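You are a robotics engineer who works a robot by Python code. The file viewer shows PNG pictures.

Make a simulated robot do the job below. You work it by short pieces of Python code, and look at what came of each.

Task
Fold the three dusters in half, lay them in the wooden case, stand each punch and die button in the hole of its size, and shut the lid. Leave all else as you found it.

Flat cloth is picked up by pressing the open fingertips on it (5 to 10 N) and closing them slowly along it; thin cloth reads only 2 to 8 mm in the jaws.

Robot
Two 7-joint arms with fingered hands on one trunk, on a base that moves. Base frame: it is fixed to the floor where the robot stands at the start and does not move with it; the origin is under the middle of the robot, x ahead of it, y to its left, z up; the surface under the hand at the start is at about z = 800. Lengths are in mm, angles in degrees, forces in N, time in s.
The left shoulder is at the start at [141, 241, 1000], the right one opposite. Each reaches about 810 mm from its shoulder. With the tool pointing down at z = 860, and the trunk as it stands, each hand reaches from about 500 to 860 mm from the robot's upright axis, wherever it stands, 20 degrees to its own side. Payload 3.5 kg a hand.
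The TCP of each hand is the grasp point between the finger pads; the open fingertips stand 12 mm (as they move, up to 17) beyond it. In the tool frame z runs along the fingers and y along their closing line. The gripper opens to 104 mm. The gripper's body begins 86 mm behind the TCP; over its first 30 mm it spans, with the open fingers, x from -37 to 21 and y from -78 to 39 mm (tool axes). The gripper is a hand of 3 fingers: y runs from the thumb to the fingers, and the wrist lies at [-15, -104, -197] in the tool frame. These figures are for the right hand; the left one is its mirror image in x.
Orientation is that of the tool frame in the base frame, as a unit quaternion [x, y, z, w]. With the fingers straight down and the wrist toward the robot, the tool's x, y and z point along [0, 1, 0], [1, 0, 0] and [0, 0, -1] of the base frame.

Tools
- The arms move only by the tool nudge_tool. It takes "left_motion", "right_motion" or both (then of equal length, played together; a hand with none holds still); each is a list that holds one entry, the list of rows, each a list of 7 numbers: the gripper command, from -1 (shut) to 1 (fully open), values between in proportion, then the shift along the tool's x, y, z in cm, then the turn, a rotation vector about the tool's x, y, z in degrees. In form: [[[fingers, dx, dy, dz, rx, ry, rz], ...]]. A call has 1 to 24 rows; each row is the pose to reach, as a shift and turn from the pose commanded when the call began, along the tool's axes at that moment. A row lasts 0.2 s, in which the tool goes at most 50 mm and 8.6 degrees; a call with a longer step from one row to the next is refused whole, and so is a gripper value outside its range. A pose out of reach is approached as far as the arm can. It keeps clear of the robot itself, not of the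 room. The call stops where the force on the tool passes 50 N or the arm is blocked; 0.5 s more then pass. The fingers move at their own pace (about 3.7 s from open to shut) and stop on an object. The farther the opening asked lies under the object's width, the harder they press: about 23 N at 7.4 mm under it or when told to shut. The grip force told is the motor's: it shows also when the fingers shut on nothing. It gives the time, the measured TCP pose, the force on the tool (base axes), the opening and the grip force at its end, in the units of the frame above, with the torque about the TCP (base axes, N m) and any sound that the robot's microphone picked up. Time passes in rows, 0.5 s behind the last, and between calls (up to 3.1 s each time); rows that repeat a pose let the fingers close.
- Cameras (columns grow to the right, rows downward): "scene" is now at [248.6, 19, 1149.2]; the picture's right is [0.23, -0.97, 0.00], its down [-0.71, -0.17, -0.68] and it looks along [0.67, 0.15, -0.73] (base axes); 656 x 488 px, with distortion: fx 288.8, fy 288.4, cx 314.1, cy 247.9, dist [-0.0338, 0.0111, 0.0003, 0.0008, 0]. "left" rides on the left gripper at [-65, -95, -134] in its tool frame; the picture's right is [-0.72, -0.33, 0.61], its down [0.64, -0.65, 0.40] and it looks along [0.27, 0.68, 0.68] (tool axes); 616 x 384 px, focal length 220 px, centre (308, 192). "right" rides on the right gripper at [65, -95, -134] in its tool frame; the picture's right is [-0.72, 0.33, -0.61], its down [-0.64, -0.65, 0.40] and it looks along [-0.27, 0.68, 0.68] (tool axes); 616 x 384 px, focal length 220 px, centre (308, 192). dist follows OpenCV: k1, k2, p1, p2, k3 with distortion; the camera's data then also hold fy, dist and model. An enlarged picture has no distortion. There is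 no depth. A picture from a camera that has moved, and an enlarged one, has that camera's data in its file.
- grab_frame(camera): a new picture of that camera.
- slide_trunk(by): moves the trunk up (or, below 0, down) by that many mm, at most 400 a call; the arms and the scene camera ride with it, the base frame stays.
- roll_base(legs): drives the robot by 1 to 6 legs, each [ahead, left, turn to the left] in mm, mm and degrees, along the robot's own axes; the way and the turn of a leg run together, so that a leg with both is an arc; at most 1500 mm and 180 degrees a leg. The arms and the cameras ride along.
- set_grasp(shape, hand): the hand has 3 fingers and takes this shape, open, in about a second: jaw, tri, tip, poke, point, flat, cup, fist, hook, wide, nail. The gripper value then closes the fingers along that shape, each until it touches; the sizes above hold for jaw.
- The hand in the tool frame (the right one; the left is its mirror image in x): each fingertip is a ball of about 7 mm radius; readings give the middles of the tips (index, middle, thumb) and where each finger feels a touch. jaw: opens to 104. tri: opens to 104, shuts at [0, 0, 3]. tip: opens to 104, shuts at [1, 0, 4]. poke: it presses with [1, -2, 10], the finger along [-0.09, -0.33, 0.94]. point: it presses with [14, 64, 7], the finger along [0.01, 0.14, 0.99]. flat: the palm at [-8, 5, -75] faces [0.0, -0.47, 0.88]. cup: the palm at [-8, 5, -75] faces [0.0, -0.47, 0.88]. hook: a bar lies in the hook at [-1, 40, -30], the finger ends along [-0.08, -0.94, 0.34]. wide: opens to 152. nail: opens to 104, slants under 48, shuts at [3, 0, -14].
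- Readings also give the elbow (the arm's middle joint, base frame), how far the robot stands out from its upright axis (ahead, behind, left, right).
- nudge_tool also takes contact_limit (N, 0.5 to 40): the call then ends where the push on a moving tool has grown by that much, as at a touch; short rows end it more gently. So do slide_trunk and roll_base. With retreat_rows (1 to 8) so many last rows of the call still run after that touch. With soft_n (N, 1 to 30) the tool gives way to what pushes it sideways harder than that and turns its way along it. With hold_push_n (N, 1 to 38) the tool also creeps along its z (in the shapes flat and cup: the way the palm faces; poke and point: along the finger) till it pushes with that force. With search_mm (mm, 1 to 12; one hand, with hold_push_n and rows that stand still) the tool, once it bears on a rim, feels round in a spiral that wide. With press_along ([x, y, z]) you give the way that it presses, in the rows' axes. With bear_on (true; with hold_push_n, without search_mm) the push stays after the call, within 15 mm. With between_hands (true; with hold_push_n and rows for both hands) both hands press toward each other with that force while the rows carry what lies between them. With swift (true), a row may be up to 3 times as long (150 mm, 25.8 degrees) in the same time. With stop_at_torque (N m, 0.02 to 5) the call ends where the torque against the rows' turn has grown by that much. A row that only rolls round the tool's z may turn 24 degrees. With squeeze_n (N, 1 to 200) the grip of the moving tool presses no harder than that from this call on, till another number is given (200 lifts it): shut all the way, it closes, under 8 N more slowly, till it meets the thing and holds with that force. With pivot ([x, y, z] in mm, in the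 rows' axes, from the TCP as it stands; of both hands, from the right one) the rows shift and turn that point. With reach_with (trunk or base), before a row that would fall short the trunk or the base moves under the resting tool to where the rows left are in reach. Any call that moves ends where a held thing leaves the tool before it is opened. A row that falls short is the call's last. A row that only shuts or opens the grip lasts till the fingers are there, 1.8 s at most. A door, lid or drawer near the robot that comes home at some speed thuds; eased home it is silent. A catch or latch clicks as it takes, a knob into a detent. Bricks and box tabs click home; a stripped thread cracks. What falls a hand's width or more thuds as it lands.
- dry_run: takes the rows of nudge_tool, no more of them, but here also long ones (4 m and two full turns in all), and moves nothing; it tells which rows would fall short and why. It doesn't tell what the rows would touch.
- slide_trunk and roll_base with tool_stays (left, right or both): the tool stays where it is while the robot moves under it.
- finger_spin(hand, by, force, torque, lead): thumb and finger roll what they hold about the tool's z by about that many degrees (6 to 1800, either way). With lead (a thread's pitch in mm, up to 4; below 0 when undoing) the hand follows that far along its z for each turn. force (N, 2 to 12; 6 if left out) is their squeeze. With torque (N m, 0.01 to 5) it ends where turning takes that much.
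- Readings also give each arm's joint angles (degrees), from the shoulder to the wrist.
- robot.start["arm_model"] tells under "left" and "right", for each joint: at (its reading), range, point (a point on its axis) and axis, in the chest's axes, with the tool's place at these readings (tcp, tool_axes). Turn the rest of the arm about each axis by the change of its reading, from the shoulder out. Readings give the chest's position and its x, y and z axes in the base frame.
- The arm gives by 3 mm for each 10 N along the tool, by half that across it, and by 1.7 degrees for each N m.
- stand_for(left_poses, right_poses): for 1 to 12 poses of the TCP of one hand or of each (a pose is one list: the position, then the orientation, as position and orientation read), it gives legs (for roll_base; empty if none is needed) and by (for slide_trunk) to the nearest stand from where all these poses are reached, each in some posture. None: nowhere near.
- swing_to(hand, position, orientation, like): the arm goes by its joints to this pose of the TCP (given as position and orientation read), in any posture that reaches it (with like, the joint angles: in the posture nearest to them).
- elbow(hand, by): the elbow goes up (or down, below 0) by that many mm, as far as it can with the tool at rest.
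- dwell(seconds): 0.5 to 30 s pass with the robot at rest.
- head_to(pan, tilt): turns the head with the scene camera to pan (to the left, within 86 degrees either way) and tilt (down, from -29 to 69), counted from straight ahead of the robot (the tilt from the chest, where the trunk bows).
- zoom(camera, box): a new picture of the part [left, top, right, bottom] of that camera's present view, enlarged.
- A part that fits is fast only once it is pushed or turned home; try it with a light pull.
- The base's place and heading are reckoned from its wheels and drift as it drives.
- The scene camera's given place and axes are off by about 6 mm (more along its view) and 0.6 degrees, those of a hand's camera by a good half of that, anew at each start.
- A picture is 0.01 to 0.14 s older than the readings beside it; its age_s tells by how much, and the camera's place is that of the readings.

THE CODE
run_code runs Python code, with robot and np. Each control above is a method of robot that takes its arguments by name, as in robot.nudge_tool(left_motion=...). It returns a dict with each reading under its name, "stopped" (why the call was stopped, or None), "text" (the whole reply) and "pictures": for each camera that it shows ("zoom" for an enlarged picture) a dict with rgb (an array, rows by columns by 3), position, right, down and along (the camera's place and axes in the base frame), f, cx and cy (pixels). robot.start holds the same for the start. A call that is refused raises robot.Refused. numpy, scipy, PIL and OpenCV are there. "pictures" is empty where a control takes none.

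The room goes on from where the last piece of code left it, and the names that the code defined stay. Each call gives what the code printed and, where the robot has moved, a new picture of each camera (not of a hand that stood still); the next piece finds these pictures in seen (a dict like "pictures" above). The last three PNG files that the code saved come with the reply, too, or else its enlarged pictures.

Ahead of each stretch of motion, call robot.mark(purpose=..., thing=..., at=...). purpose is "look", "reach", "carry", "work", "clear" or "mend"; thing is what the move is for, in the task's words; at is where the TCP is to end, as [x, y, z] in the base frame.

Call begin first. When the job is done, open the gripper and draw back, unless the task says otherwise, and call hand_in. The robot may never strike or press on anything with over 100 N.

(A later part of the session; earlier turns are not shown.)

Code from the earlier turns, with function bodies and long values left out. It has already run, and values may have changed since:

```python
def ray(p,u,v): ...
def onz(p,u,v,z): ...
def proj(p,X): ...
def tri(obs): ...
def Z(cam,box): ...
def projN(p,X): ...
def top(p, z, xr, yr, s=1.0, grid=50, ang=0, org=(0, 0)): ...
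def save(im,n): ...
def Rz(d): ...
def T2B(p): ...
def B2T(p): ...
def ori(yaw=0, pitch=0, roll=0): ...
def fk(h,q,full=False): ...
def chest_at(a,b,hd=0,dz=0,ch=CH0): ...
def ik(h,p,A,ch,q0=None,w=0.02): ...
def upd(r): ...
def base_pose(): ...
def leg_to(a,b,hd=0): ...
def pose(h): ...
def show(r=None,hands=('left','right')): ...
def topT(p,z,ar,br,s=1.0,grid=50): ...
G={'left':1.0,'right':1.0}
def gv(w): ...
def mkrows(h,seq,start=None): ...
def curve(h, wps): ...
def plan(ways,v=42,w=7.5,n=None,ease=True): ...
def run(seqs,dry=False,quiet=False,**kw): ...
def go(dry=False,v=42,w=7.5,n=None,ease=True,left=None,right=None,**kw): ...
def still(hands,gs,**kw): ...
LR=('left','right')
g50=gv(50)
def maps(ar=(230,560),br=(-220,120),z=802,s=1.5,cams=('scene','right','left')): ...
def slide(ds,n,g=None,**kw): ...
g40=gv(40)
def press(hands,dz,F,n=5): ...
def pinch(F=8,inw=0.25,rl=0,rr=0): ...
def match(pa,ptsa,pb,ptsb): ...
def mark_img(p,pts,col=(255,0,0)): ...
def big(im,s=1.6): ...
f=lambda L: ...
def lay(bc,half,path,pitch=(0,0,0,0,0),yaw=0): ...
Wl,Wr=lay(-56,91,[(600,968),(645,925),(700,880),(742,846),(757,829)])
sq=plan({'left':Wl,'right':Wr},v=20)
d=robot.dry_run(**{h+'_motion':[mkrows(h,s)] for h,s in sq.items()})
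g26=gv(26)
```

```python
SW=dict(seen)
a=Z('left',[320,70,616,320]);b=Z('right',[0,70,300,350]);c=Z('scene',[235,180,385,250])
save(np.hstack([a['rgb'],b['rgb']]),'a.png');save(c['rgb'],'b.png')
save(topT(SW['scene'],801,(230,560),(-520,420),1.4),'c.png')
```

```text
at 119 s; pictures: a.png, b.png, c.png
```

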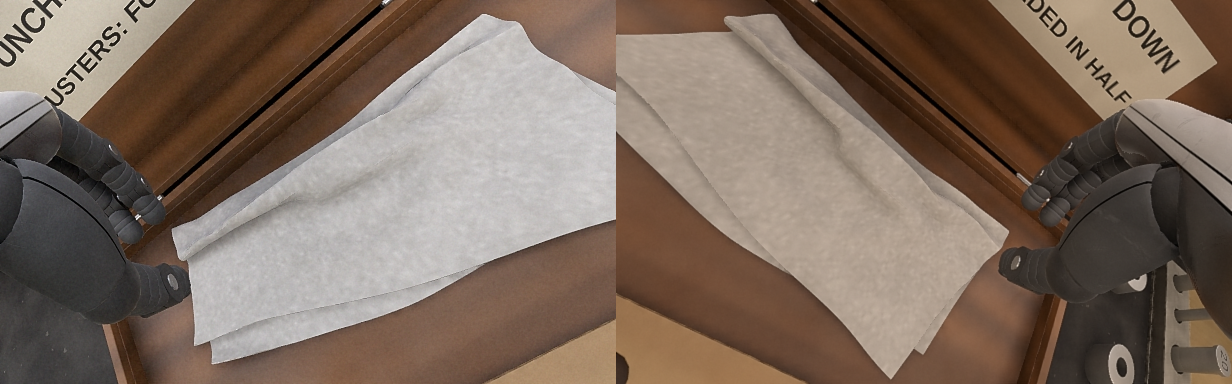

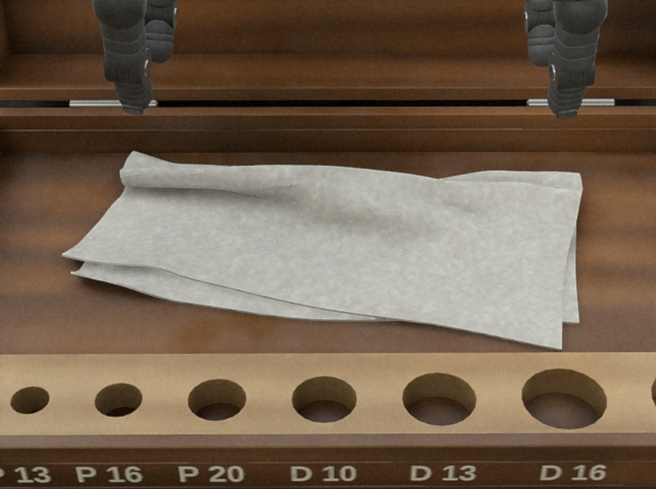

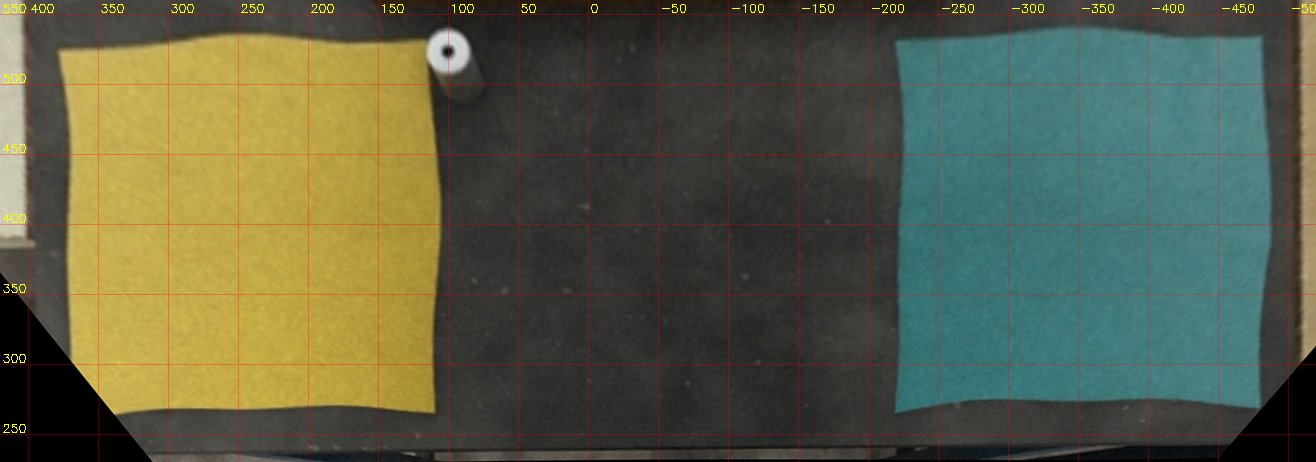

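```python
robot.mark(purpose='work',thing='white duster (even out the top layer)',at=T2B([668,60,820]).tolist())
r=go(left=[([702,55,870],ori(-10,-5),g26),([698,58,830],ori(-12,-7),g26)],right=[([690,-156,935],ori(0,0),g40),([660,-158,945],ori(0,0),g50)],v=22)
r=still(('left',),[g26]*5,hold_push_n=3)
r=slide({'left':[-30,2,0]},5,hold_push_n=3)
a=Z('left',[250,150,560,384]);c=Z('scene',[235,180,385,250])
```

```text
t 120.5 stopped None base [-16.  -56.8  -0.1] chest [90.2, -23.0, 1080.1] {}
  left [698.   58.2 830.3] ypr [-11.9  -6.9   0.2] F [-0.1  0.1  0.3] Tq [-0.01, -0.01, 0.02] w 27.4 g 0.1 tips [[-6.3, 20.7, 4.4], [11.0, 20.8, 3.5], [-1.1, -21.0, 3.4]] q [98.1, 16.4, -84.7, 56.0, 67.8, -63.1, 31.0]
  right [ 660.  -158.2  945.6] ypr [-0.  -0.3  0.4] F [ 0.8 -0.4 -0.6] Tq [0.07, 0.06, 0.06] w 47.4 g 0.2 tips [[5.9, 30.6, 4.2], [-11.4, 32.0, 5.0], [-1.1, -33.3, 3.1]] q [121.9, 22.5, -104.3, 79.5, -104.8, 65.9, -117.3]
t 121.8 stopped None base [-16.  -56.8  -0.1] chest [90.2, -22.9, 1080.1] {}
  left [697.2  58.5 823.6] ypr [-11.9  -6.8   0.2] F [0.2 0.3 0.3] Tq [-0.04, -0.01, 0.0] w 27.4 g 0.0 tips [[-6.3, 20.7, 4.4], [11.0, 20.8, 3.5], [-1.1, -21.0, 3.4]] q [97.4, 16.5, -84.8, 56.3, 67.3, -62.5, 31.3]
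t 123.3 stopped None base [-16.  -56.8  -0.1] chest [90.0, -23.0, 1080.1] {}
  left [667.3  59.7 823.7] ypr [-11.9  -6.6   0.2] F [1.4 0.2 3.5] Tq [-0.03, -0.06, 0.01] w 25.8 g 0.0 tips [[-6.3, 20.7, 4.4], [10.5, 20.2, 4.8], [-1.1, -21.0, 3.4]] q [96.8, 22.6, -85.3, 69.9, 63.8, -64.9, 39.4]
at 123 s; pictures: scene, right, left, 190_zoom.png, 191_zoom.png
```

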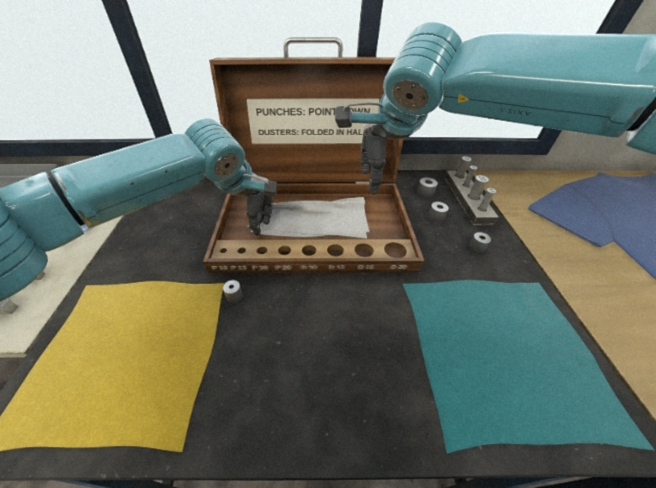

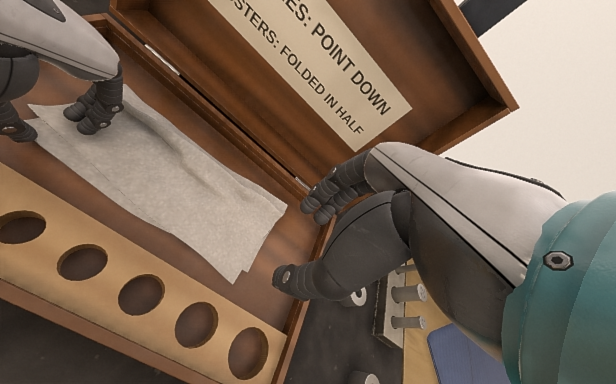

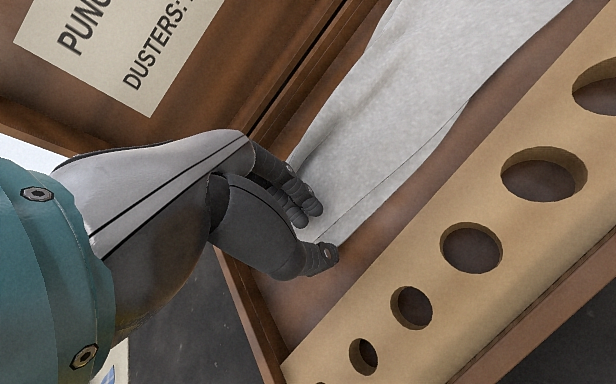

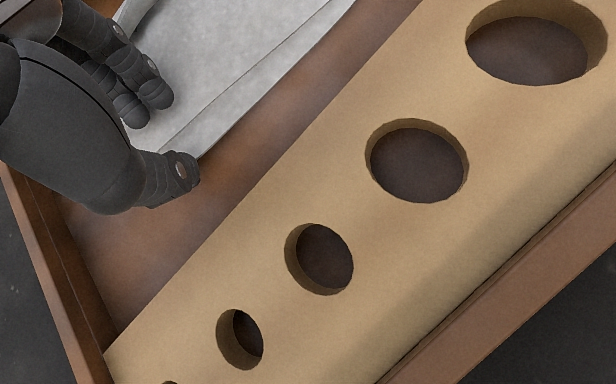

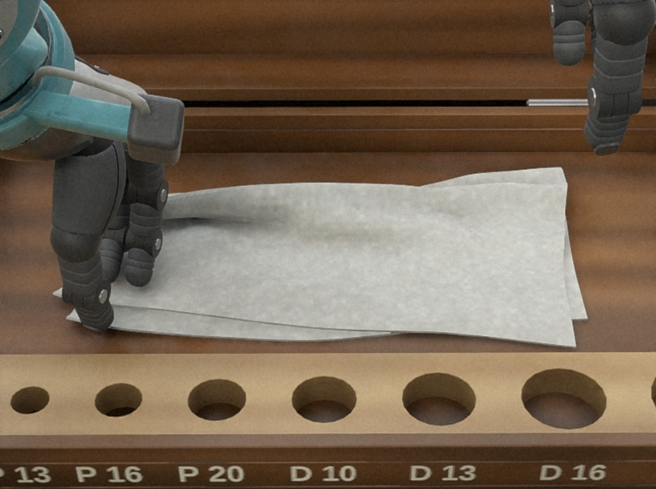

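```python
robot.mark(purpose='reach',thing='yellow duster',at=T2B([397,139,812]).tolist())
r=go(left=[([668,59,862],ori(-10,-5),g26),([600,50,905],ori(-5,-2),g50),([463,43,890],ori(0,0.3),g50)],right=[([640,-158,943],ori(0,0),g50),([580,-157,930],ori(0,0),g50),([463,-157,890],ori(0,0.2),g50)],v=36)
SW2=dict(scene=robot.grab_frame(camera='scene')['pictures']['scene'])
wz=Z('scene',[235,180,385,250])
r=upd(robot.roll_base(legs=[leg_to(-82,239)]));show()
P=maps(ar=(230,560),br=(70,410))
```

```text
t 125.7 stopped None base [-16.  -56.8  -0.1] chest [89.9, -23.1, 1080.8] {}
  left [462.9  43.7 890. ] ypr [-0.2  0.   0.2] F [ 0.2 -0.3  0.1] Tq [0.07, 0.03, 0.04] w 48.3 g 0.1 tips [[-6.7, 32.1, 4.3], [10.5, 31.8, 3.3], [0.2, -32.7, 3.5]] q [102.4, 35.6, -85.3, 130.8, 53.9, -96.1, 91.6]
  right [ 463.  -157.1  889.1] ypr [-0.   0.6 -0. ] F [ 0.6 -0.5 -1. ] Tq [0.07, 0.0, 0.05] w 49.8 g 0.2 tips [[5.9, 30.6, 4.2], [-10.7, 31.6, 4.0], [-1.1, -33.3, 3.1]] q [125.2, 33.9, -109.2, 131.7, -119.9, 79.1, -76.8]
t 128.0 stopped None base [-80.1 241.8   0. ] chest [-83.2, 224.3, 1080.8] {}
  left [398.8 339.  890. ] ypr [-0.2 -0.1  0.2] F [-0.2  0.4 -0.1] Tq [-0.04, -0.03, 0.0] w 48.3 g 0.0 tips [[-6.7, 32.1, 4.3], [10.5, 31.8, 3.3], [0.2, -32.7, 3.5]] q [102.4, 35.7, -85.3, 130.7, 54.0, -96.0, 91.4]
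  right [398.6 138.  889.4] ypr [ 0.1  0.5 -0.1] F [ 0.3 -1.  -1.5] Tq [0.15, -0.07, 0.1] w 49.8 g 0.0 tips [[5.9, 30.6, 4.2], [-10.7, 31.6, 4.0], [0.1, -32.4, 2.8]] q [125.2, 33.9, -109.2, 131.5, -119.8, 79.1, -77.0]
at 128 s; pictures: scene, right, left, c.png
```

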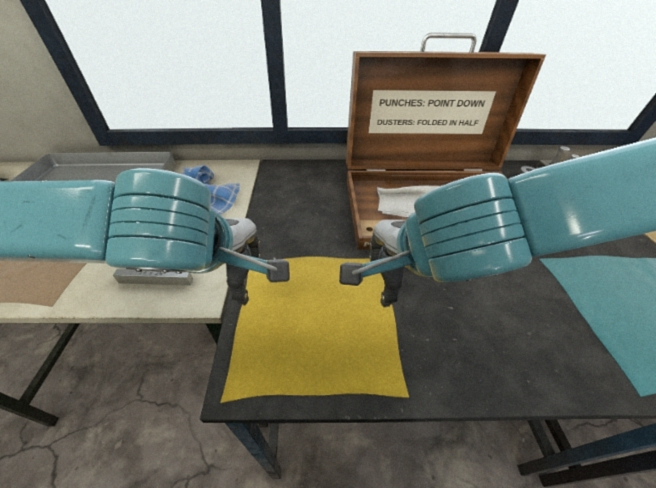

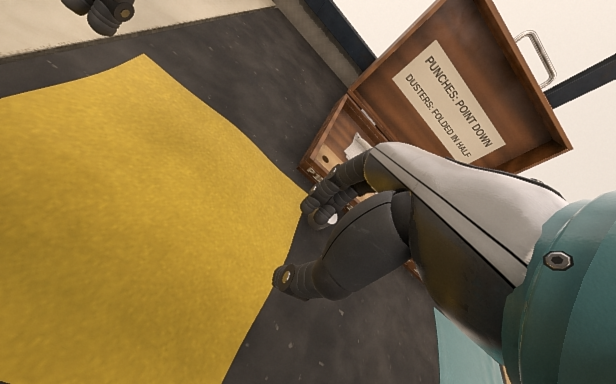

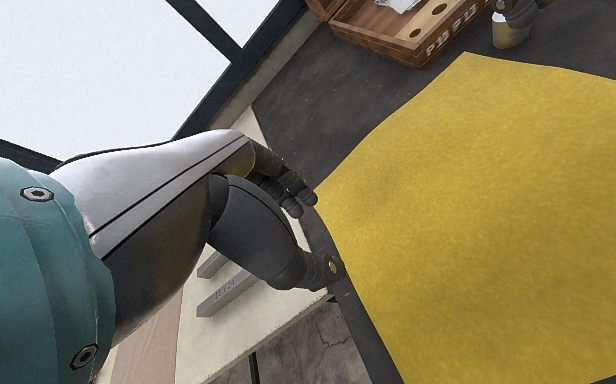

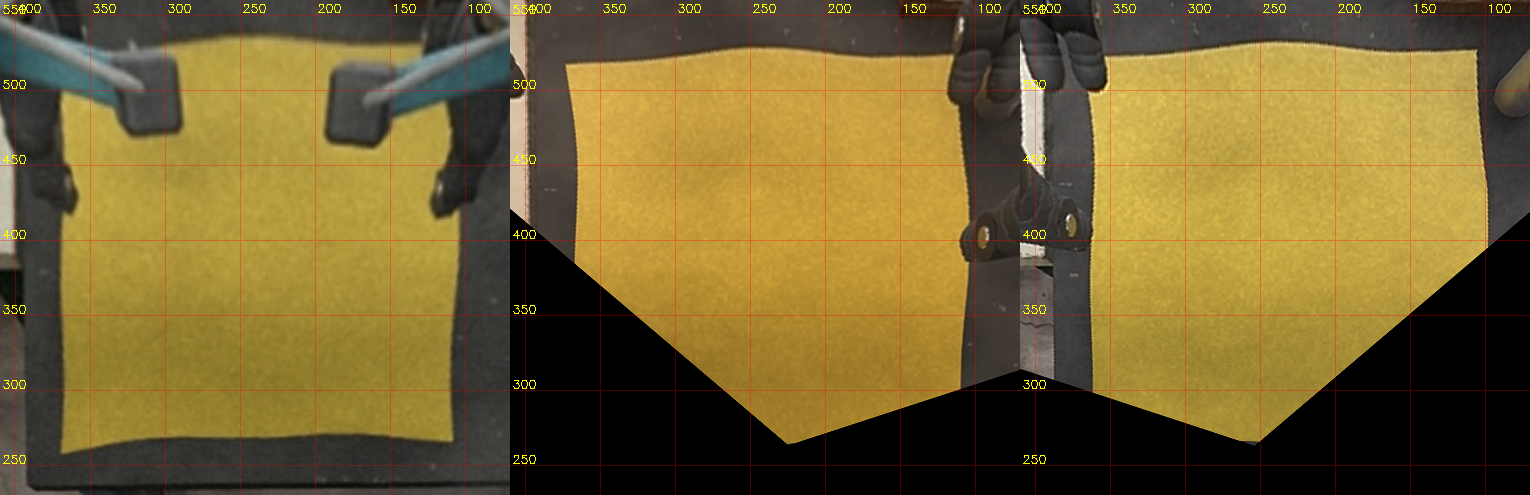

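```python
r=go(left=[([393,335,850],ori(1,0.3),g50),([392,334,830],ori(1,0.3),g50)],right=[([396,135,850],ori(1,0.3),g50),([395.5,134,830],ori(1,0.3),g50)],v=24)
r0=r
r=press(LR,13,7,n=4)
def lever(r0,r,h):
    dF=B2T(np.array(r[h+'_force'])-r0[h+'_force']);dT=B2T(np.array(r[h+'_wrist_torque'])-r0[h+'_wrist_torque']);return -dT[1]/max(dF[2],1)*1000
lv={h:lever(r0,r,h) for h in LR};print(lv)
def pinch2(F,sq,lv,n=6):
    r=upd(robot.nudge_tool(**{h+'_motion':[[[-1,0,0,0,float(np.clip(-lv[h]/45,-0.7,0.7)),0,0]]]+[] if False else [[[float(G[h]),0,0,0,float(np.clip(-lv[h]/45,-0.7,0.7)),0,0]]+[[-1,0,0,0,float(np.clip(-lv[h]/45,-0.7,0.7)),0,0]]*n] for h in lv},hold_push_n=F,squeeze_n=sq))
    for h in lv: G[h]=-1
    show();return r
robot.mark(purpose='work',thing='yellow duster (pinch up the midline)',at=T2B([395,134,812]).tolist())
r=pinch2(7,7,lv)
a=Z('right',[230,185,370,325]);b=Z('left',[255,170,385,300])
save(np.hstack([a['rgb'],b['rgb']]),'a.png');P=maps(ar=(230,560),br=(70,410))
```

```text
t 129.2 stopped None base [-80.3 242.2   0. ] chest [-83.3, 224.4, 1080.8] {}
  left [391.9 334.3 829.7] ypr [0.9 0.4 0.3] F [ 0.3 -0.1  0.9] Tq [0.03, 0.1, 0.02] w 48.3 g 0.0 tips [[-6.7, 32.1, 4.3], [10.5, 31.8, 3.3], [0.2, -32.7, 3.5]] q [94.9, 34.3, -91.4, 130.9, 42.4, -94.7, 95.8]
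  right [395.5 133.9 829.7] ypr [ 0.9  0.5 -0.1] F [ 0.6 -0.3 -0.3] Tq [0.05, 0.07, 0.04] w 49.8 g 0.0 tips [[5.9, 30.6, 4.2], [-10.7, 31.6, 4.0], [0.1, -32.4, 2.8]] q [117.3, 33.4, -114.7, 131.8, -131.8, 77.7, -73.0]
t 130.9 stopped None base [-80.3 242.2   0. ] chest [-84.2, 224.0, 1080.9] {}
  left [392.5 334.7 812.3] ypr [1.  0.7 0.2] F [0.1 1.7 9.7] Tq [0.01, 0.27, 0.0] w 49.0 g 0.1 tips [[-6.7, 32.1, 4.3], [11.1, 32.8, 4.1], [1.3, -32.9, 3.5]] q [92.6, 34.3, -93.0, 129.9, 39.0, -93.5, 96.0]
  right [395.6 134.7 812.8] ypr [ 1.   0.6 -0. ] F [ 0.6 -2.4  6.5] Tq [0.01, 0.02, 0.14] w 50.2 g 0.1 tips [[6.8, 32.5, 4.2], [-10.7, 31.6, 4.0], [-0.8, -34.3, 3.3]] q [114.8, 32.8, -116.0, 130.8, -135.1, 77.2, -72.0]
{'left': np.float64(-19.230131634060392), 'right': np.float64(7.015692143173937)}
t 134.0 stopped None base [-80.2 242.3   0. ] chest [-83.6, 224.3, 1080.8] {}
  left [394.6 333.8 811.5] ypr [1.1 0.7 0. ] F [ 3.5 -0.3  7. ] Tq [0.07, -0.27, -0.02] w 21.9 g 6.8 tips [[-5.3, 6.0, 2.1], [11.6, 25.9, 2.5], [-0.9, -11.9, 0.5]] q [92.5, 34.2, -92.9, 129.6, 38.8, -93.3, 95.9]
  right [396.3 135.1 812.7] ypr [0.9 0.5 0.2] F [ 1.6 -0.3  7.3] Tq [0.1, 0.0, 0.04] w 18.1 g 7.5 tips [[5.8, 6.8, 2.6], [-11.0, 17.5, 3.0], [-0.2, -17.6, 2.1]] q [114.7, 33.0, -115.9, 130.8, -135.2, 77.1, -72.0]
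at 134 s; pictures: scene, right, left, a.png, c.png
```

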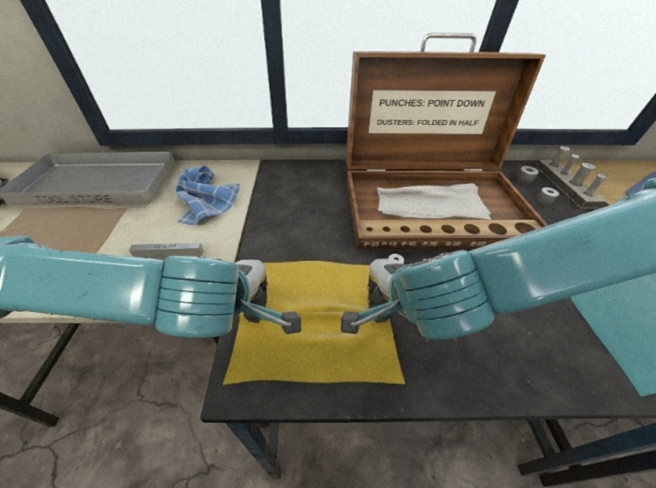

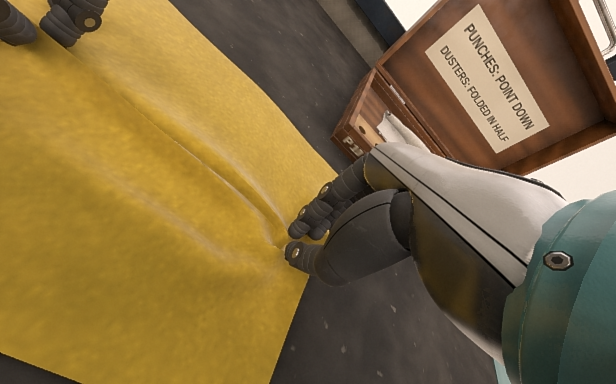

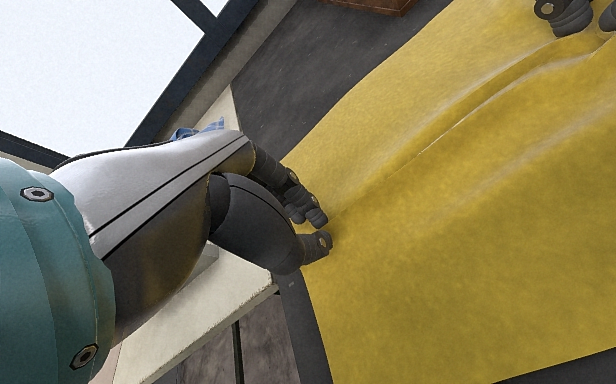

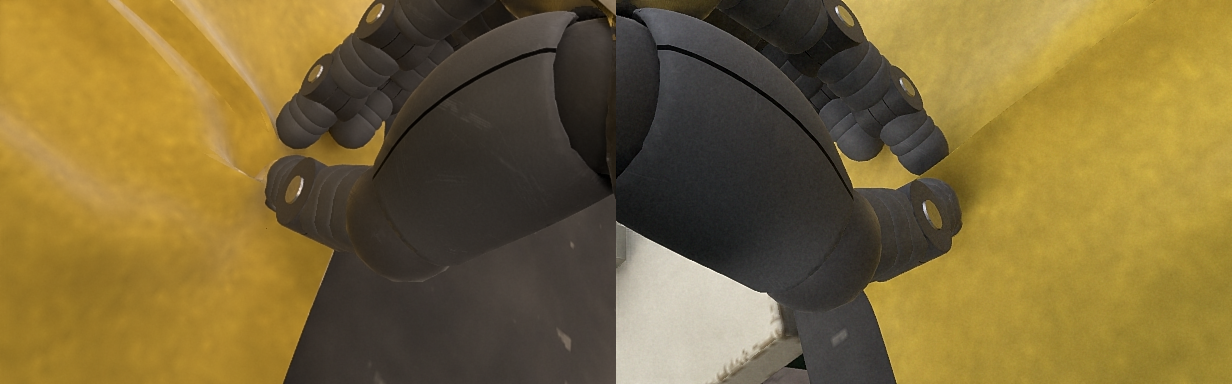

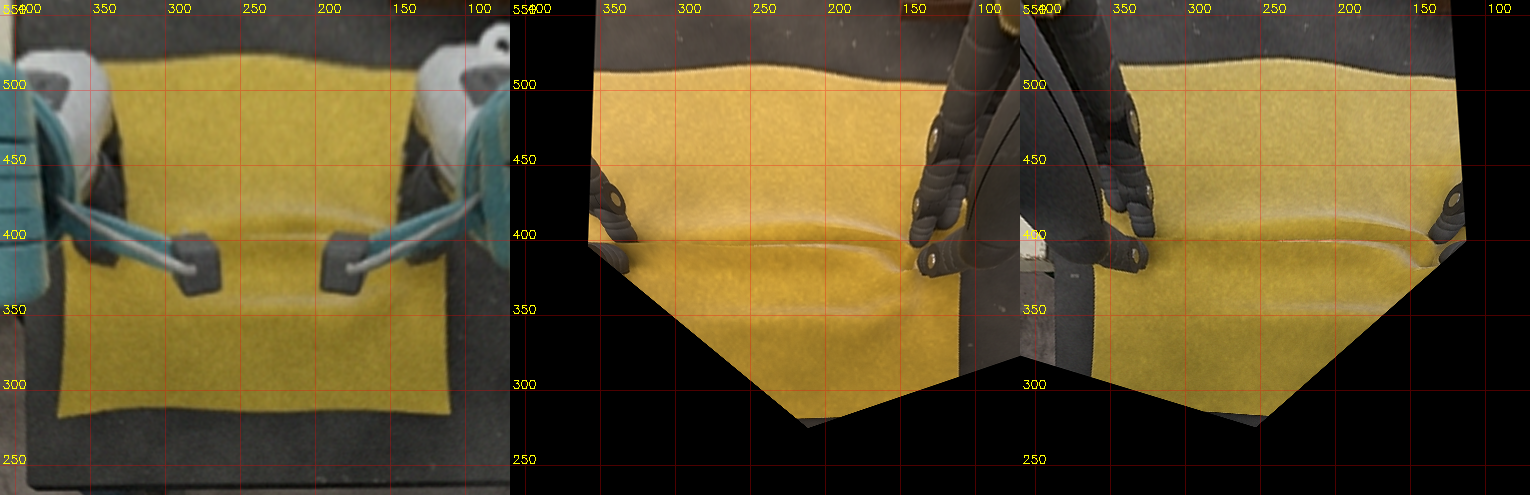

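```python
r=still(LR,[-1]*5,hold_push_n=5,squeeze_n=13)
a=Z('right',[230,185,370,325]);b=Z('left',[255,170,385,300]);c=Z('right',[0,0,130,82]);d=Z('left',[486,0,616,82])
save(np.vstack([np.hstack([a['rgb'],b['rgb']]),np.hstack([d['rgb'],c['rgb']])]),'a.png');P=maps(ar=(230,560),br=(70,410))
```

```text
t 136.0 stopped None base [-80.2 242.3   0. ] chest [-84.0, 224.5, 1080.9] {}
  left [393.  333.8 811.4] ypr [ 1.1  0.3 -0.1] F [ 1.4 -0.8  5.3] Tq [0.03, -0.14, 0.02] w 13.3 g 13.0 tips [[-4.7, 5.0, 3.4], [10.8, 17.8, 2.9], [-0.7, -9.7, 1.0]] q [92.4, 34.3, -92.7, 129.6, 39.2, -93.2, 95.9]
  right [394.5 136.3 811.5] ypr [1.  0.5 0.3] F [-0.5  2.8  5.7] Tq [0.11, 0.04, 0.04] w 1.6 g 12.9 tips [[2.9, -1.6, 2.4], [-12.6, 8.0, 3.3], [-4.6, -5.1, 1.4]] q [114.5, 32.8, -115.9, 130.9, -135.4, 77.1, -71.7]
at 136 s; pictures: scene, right, left, a.png, c.png
```

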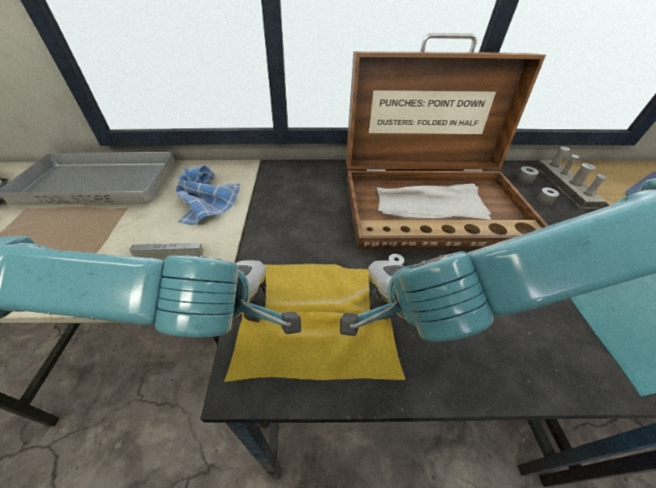

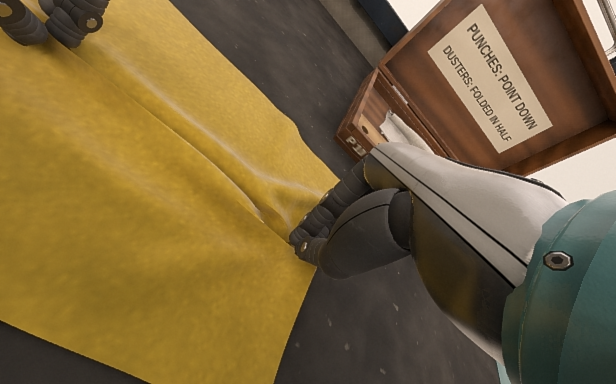

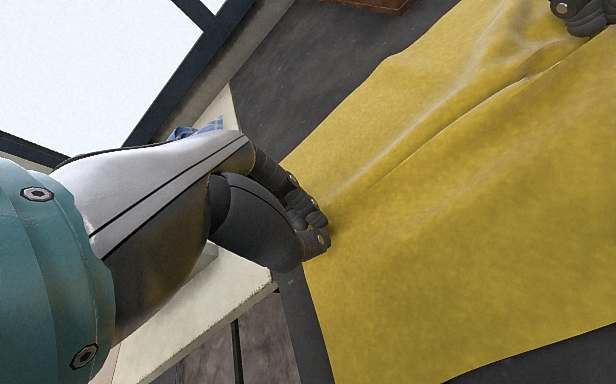

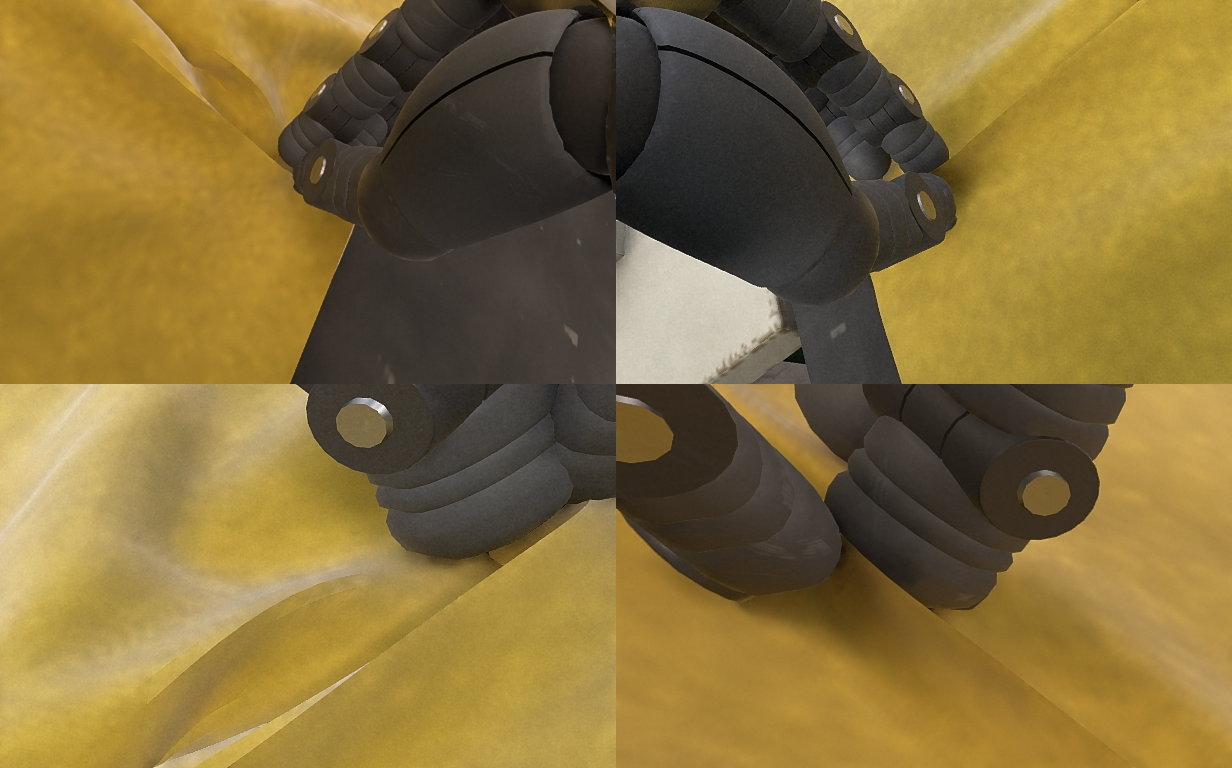

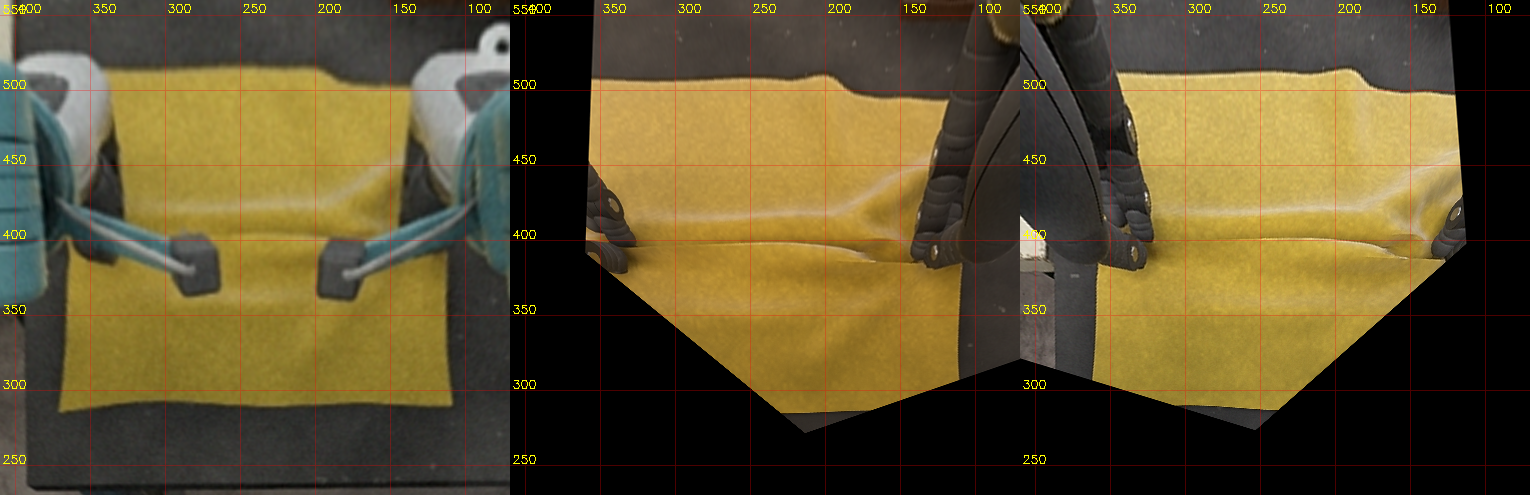

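```python
robot.mark(purpose='work',thing='yellow duster (fold by lifting its midline)',at=T2B([395,143,857]).tolist())
r=go(left=[([393,331,818],ori(1,0.3),-1),([393,327,832],ori(1,0.3),-1),([393,327,857],ori(1,0),-1)],right=[([394.5,139,818],ori(1,0.3),-1),([395,143,832],ori(1,0.3),-1),([395,143,857],ori(1,0),-1)],v=9)
a=Z('right',[230,185,370,325]);b=Z('left',[255,170,385,300]);c=Z('right',[0,0,130,82]);d=Z('left',[486,0,616,82])
save(np.vstack([np.hstack([a['rgb'],b['rgb']]),np.hstack([d['rgb'],c['rgb']])]),'a.png')
```

```text
t 138.0 stopped None base [-80.3 242.2   0. ] chest [-83.3, 224.4, 1080.7] {}
  left [392.  327.5 854.7] ypr [ 1.1 -0.5  0.1] F [ 0.2 -0.3 -0.3] Tq [0.05, 0.01, 0.01] w 7.2 g 12.9 tips [[-6.7, 4.0, 4.1], [11.4, 11.2, 1.7], [1.1, -5.4, 1.4]] q [96.4, 32.9, -87.0, 130.3, 47.5, -97.5, 94.4]
  right [395.6 141.3 854.3] ypr [ 0.9 -0.1 -0.3] F [ 0.6 -0.2 -1. ] Tq [0.05, 0.02, 0.04] w 0.6 g 12.9 tips [[3.3, -3.0, 1.5], [-12.6, 8.0, 3.3], [-6.1, -6.0, 1.4]] q [119.8, 32.7, -111.1, 131.3, -126.0, 79.0, -75.2]
at 140 s; pictures: scene, right, left, a.png
```

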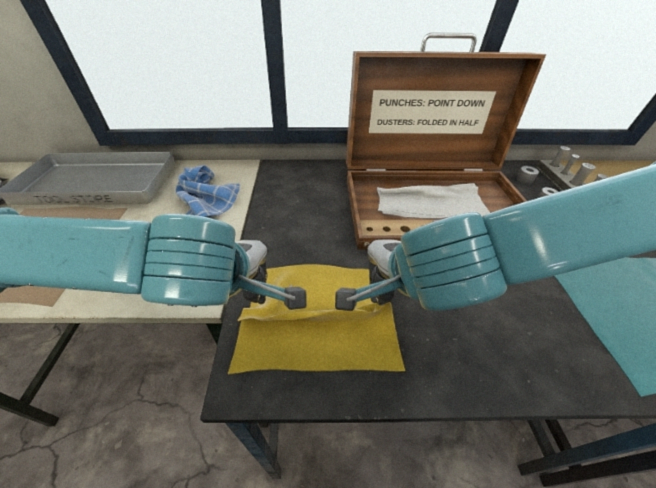

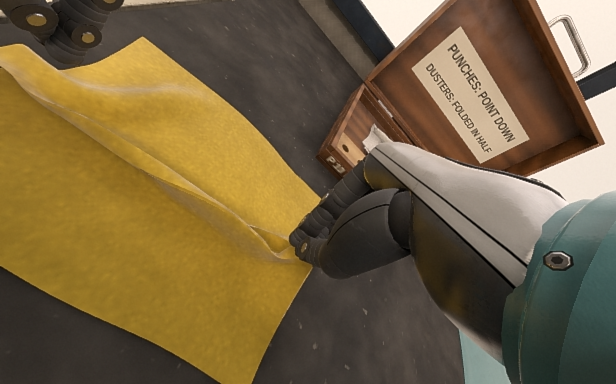

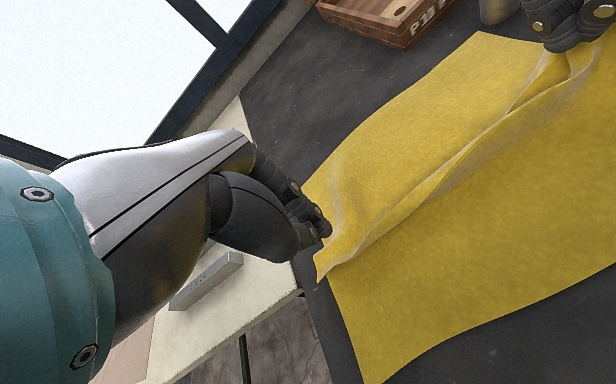

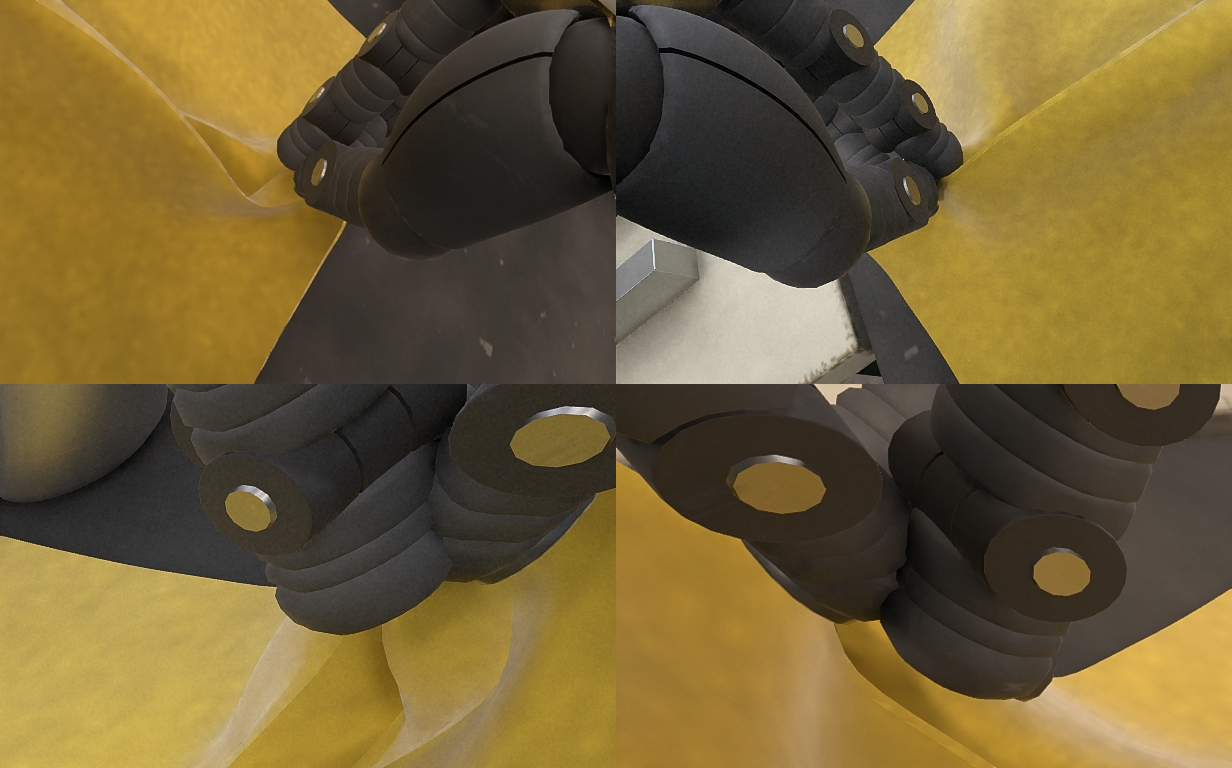

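```python
r=upd(robot.dwell(seconds=0.5)) if False else None
zr=Z('right',[0,10,190,190]);zl=Z('left',[280,130,480,320]);zc=Z('scene',[220,250,420,385])
save(np.hstack([zr['rgb'],zl['rgb']]),'a.png');save(zc['rgb'],'b.png');P=maps(ar=(230,560),br=(70,410),z=805)
```

```text
at 140 s; pictures: a.png, b.png, c.png
```

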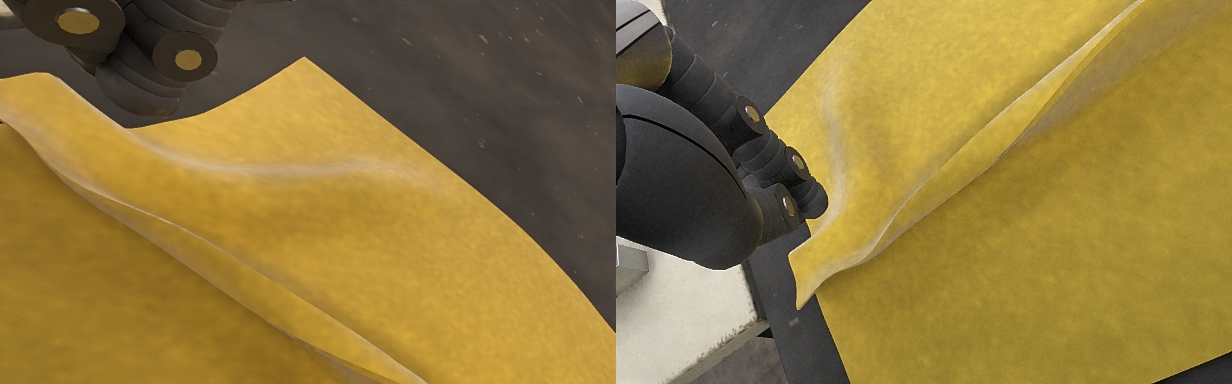

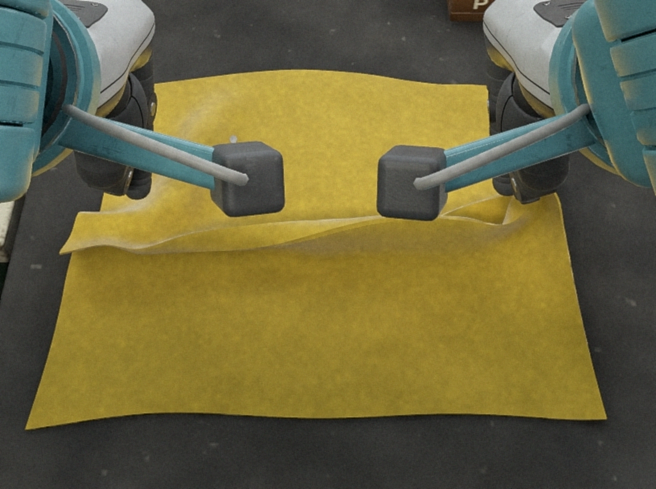

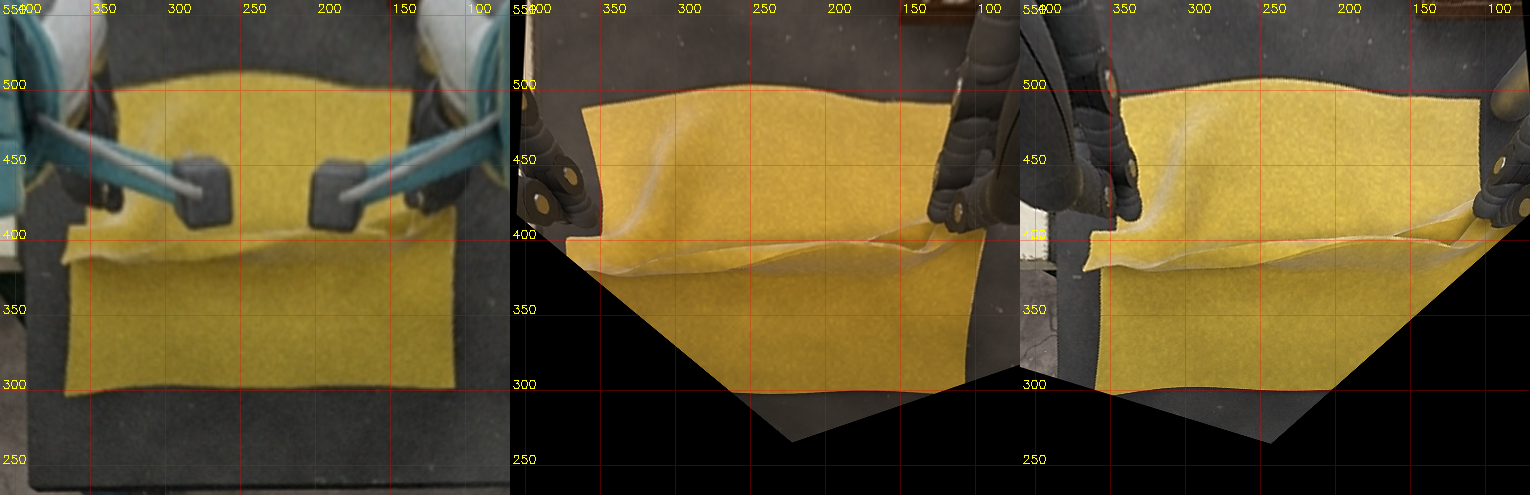

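```python
for o in ([(zl,181,311),(zc,61,253)],[(zl,173,255),(zc,78,212)]):
    X,e=tri(o);print(B2T(X),e)
robot.mark(purpose='mend',thing='yellow duster (grip the ridge deeper with the left hand)',at=T2B([385,331,814]).tolist())
g46=gv(46)
r=still(('left',),[g46])
r=go(left=[([385,331,840],ori(1,0.5),g46),([384,331,814.5],ori(1,0.5),g46)],v=12)
r=still(('left',),[-1]*5,squeeze_n=7)
b=Z('left',[255,170,385,300]);c=Z('right',[0,0,190,150])
save(np.hstack([b['rgb'],c['rgb']]),'a.png')
```

```text
[375.2 363.  816.6] [1.8 1.8]
[406.5 362.4 805.2] [1.7 1.7]
t 140.7 stopped None base [-80.3 242.2   0. ] chest [-83.3, 224.4, 1080.8] {}
  left [391.8 327.4 854.5] ypr [ 1.1 -0.5  0.1] F [-0.1 -0.2 -0.2] Tq [0.03, -0.03, 0.02] w 44.6 g 0.1 tips [[-5.9, 29.7, 3.8], [10.8, 29.8, 4.1], [0.2, -31.2, 2.7]] q [96.4, 32.8, -87.0, 130.3, 47.5, -97.5, 94.4]
t 142.1 stopped None base [-80.3 242.2   0. ] chest [-83.3, 224.5, 1080.8] {}
  left [384.5 331.2 813.8] ypr [1.  0.4 0.1] F [-0.6 -0.2  0.1] Tq [0.04, -0.08, 0.05] w 44.6 g 0.0 tips [[-5.9, 29.7, 3.8], [10.8, 29.8, 4.1], [0.2, -31.2, 2.7]] q [92.5, 33.7, -92.7, 131.3, 39.4, -95.0, 97.2]
t 145.4 stopped None base [-80.3 242.2   0. ] chest [-83.3, 224.4, 1080.8] {}
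  left [384.7 331.1 814.8] ypr [1.  0.3 0. ] F [ 0.1 -0.4  2. ] Tq [0.05, -0.03, 0.06] w 0.0 g 7.2 tips [[-7.4, 2.0, 4.3], [11.1, 4.1, 4.7], [0.1, -11.5, 3.9]] q [92.6, 33.7, -92.6, 131.3, 39.5, -95.1, 97.1]
at 145 s; pictures: scene, left, a.png
```

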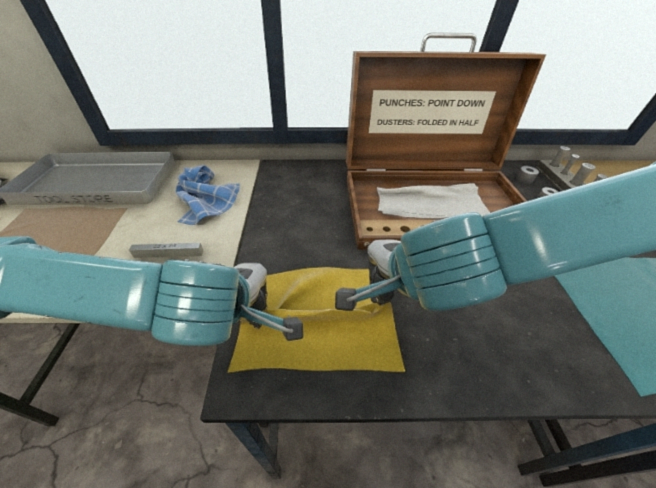

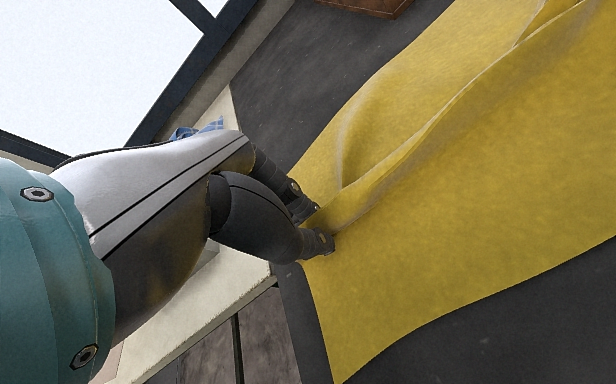

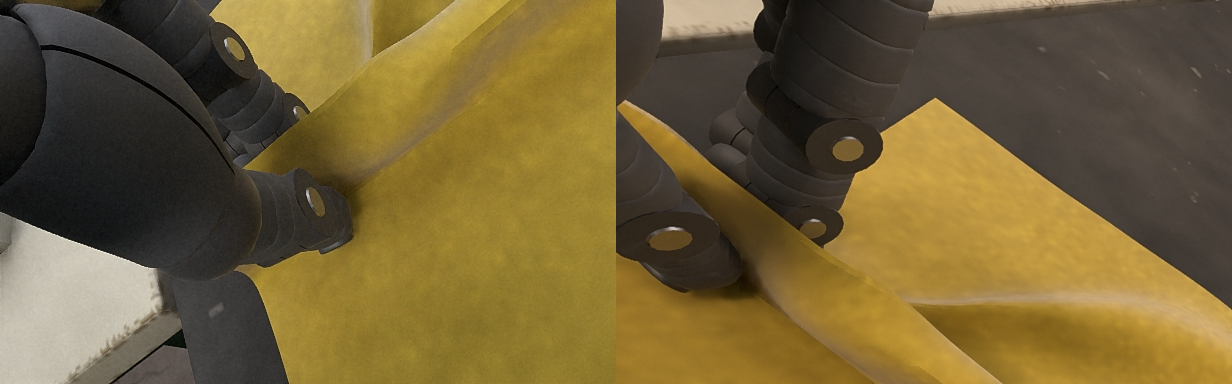

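```python
robot.mark(purpose='mend',thing='yellow duster (grip the ridge deeper with the right hand)',at=T2B([390,136,814]).tolist())
r=still(('right',),[g46])
zr=Z('right',[180,150,380,340]);zl=Z('left',[420,0,616,150]);zc=Z('scene',[290,250,420,385])
save(np.hstack([zr['rgb'],zl['rgb']]),'a.png');save(zc['rgb'],'b.png');P=maps(ar=(230,560),br=(70,410),z=805)
```

```text
t 146.6 stopped None base [-80.3 242.2   0. ] chest [-83.3, 224.4, 1080.8] {}
  right [395.6 141.3 854. ] ypr [ 0.9 -0.1 -0.3] F [ 0.5 -0.4 -1.5] Tq [0.08, -0.04, 0.04] w 43.4 g 0.1 tips [[5.8, 30.5, 3.8], [-11.1, 29.5, 3.7], [-0.5, -31.5, 3.0]] q [119.7, 32.7, -111.2, 131.3, -126.0, 79.0, -75.2]
at 147 s; pictures: scene, right, a.png, b.png, c.png
```

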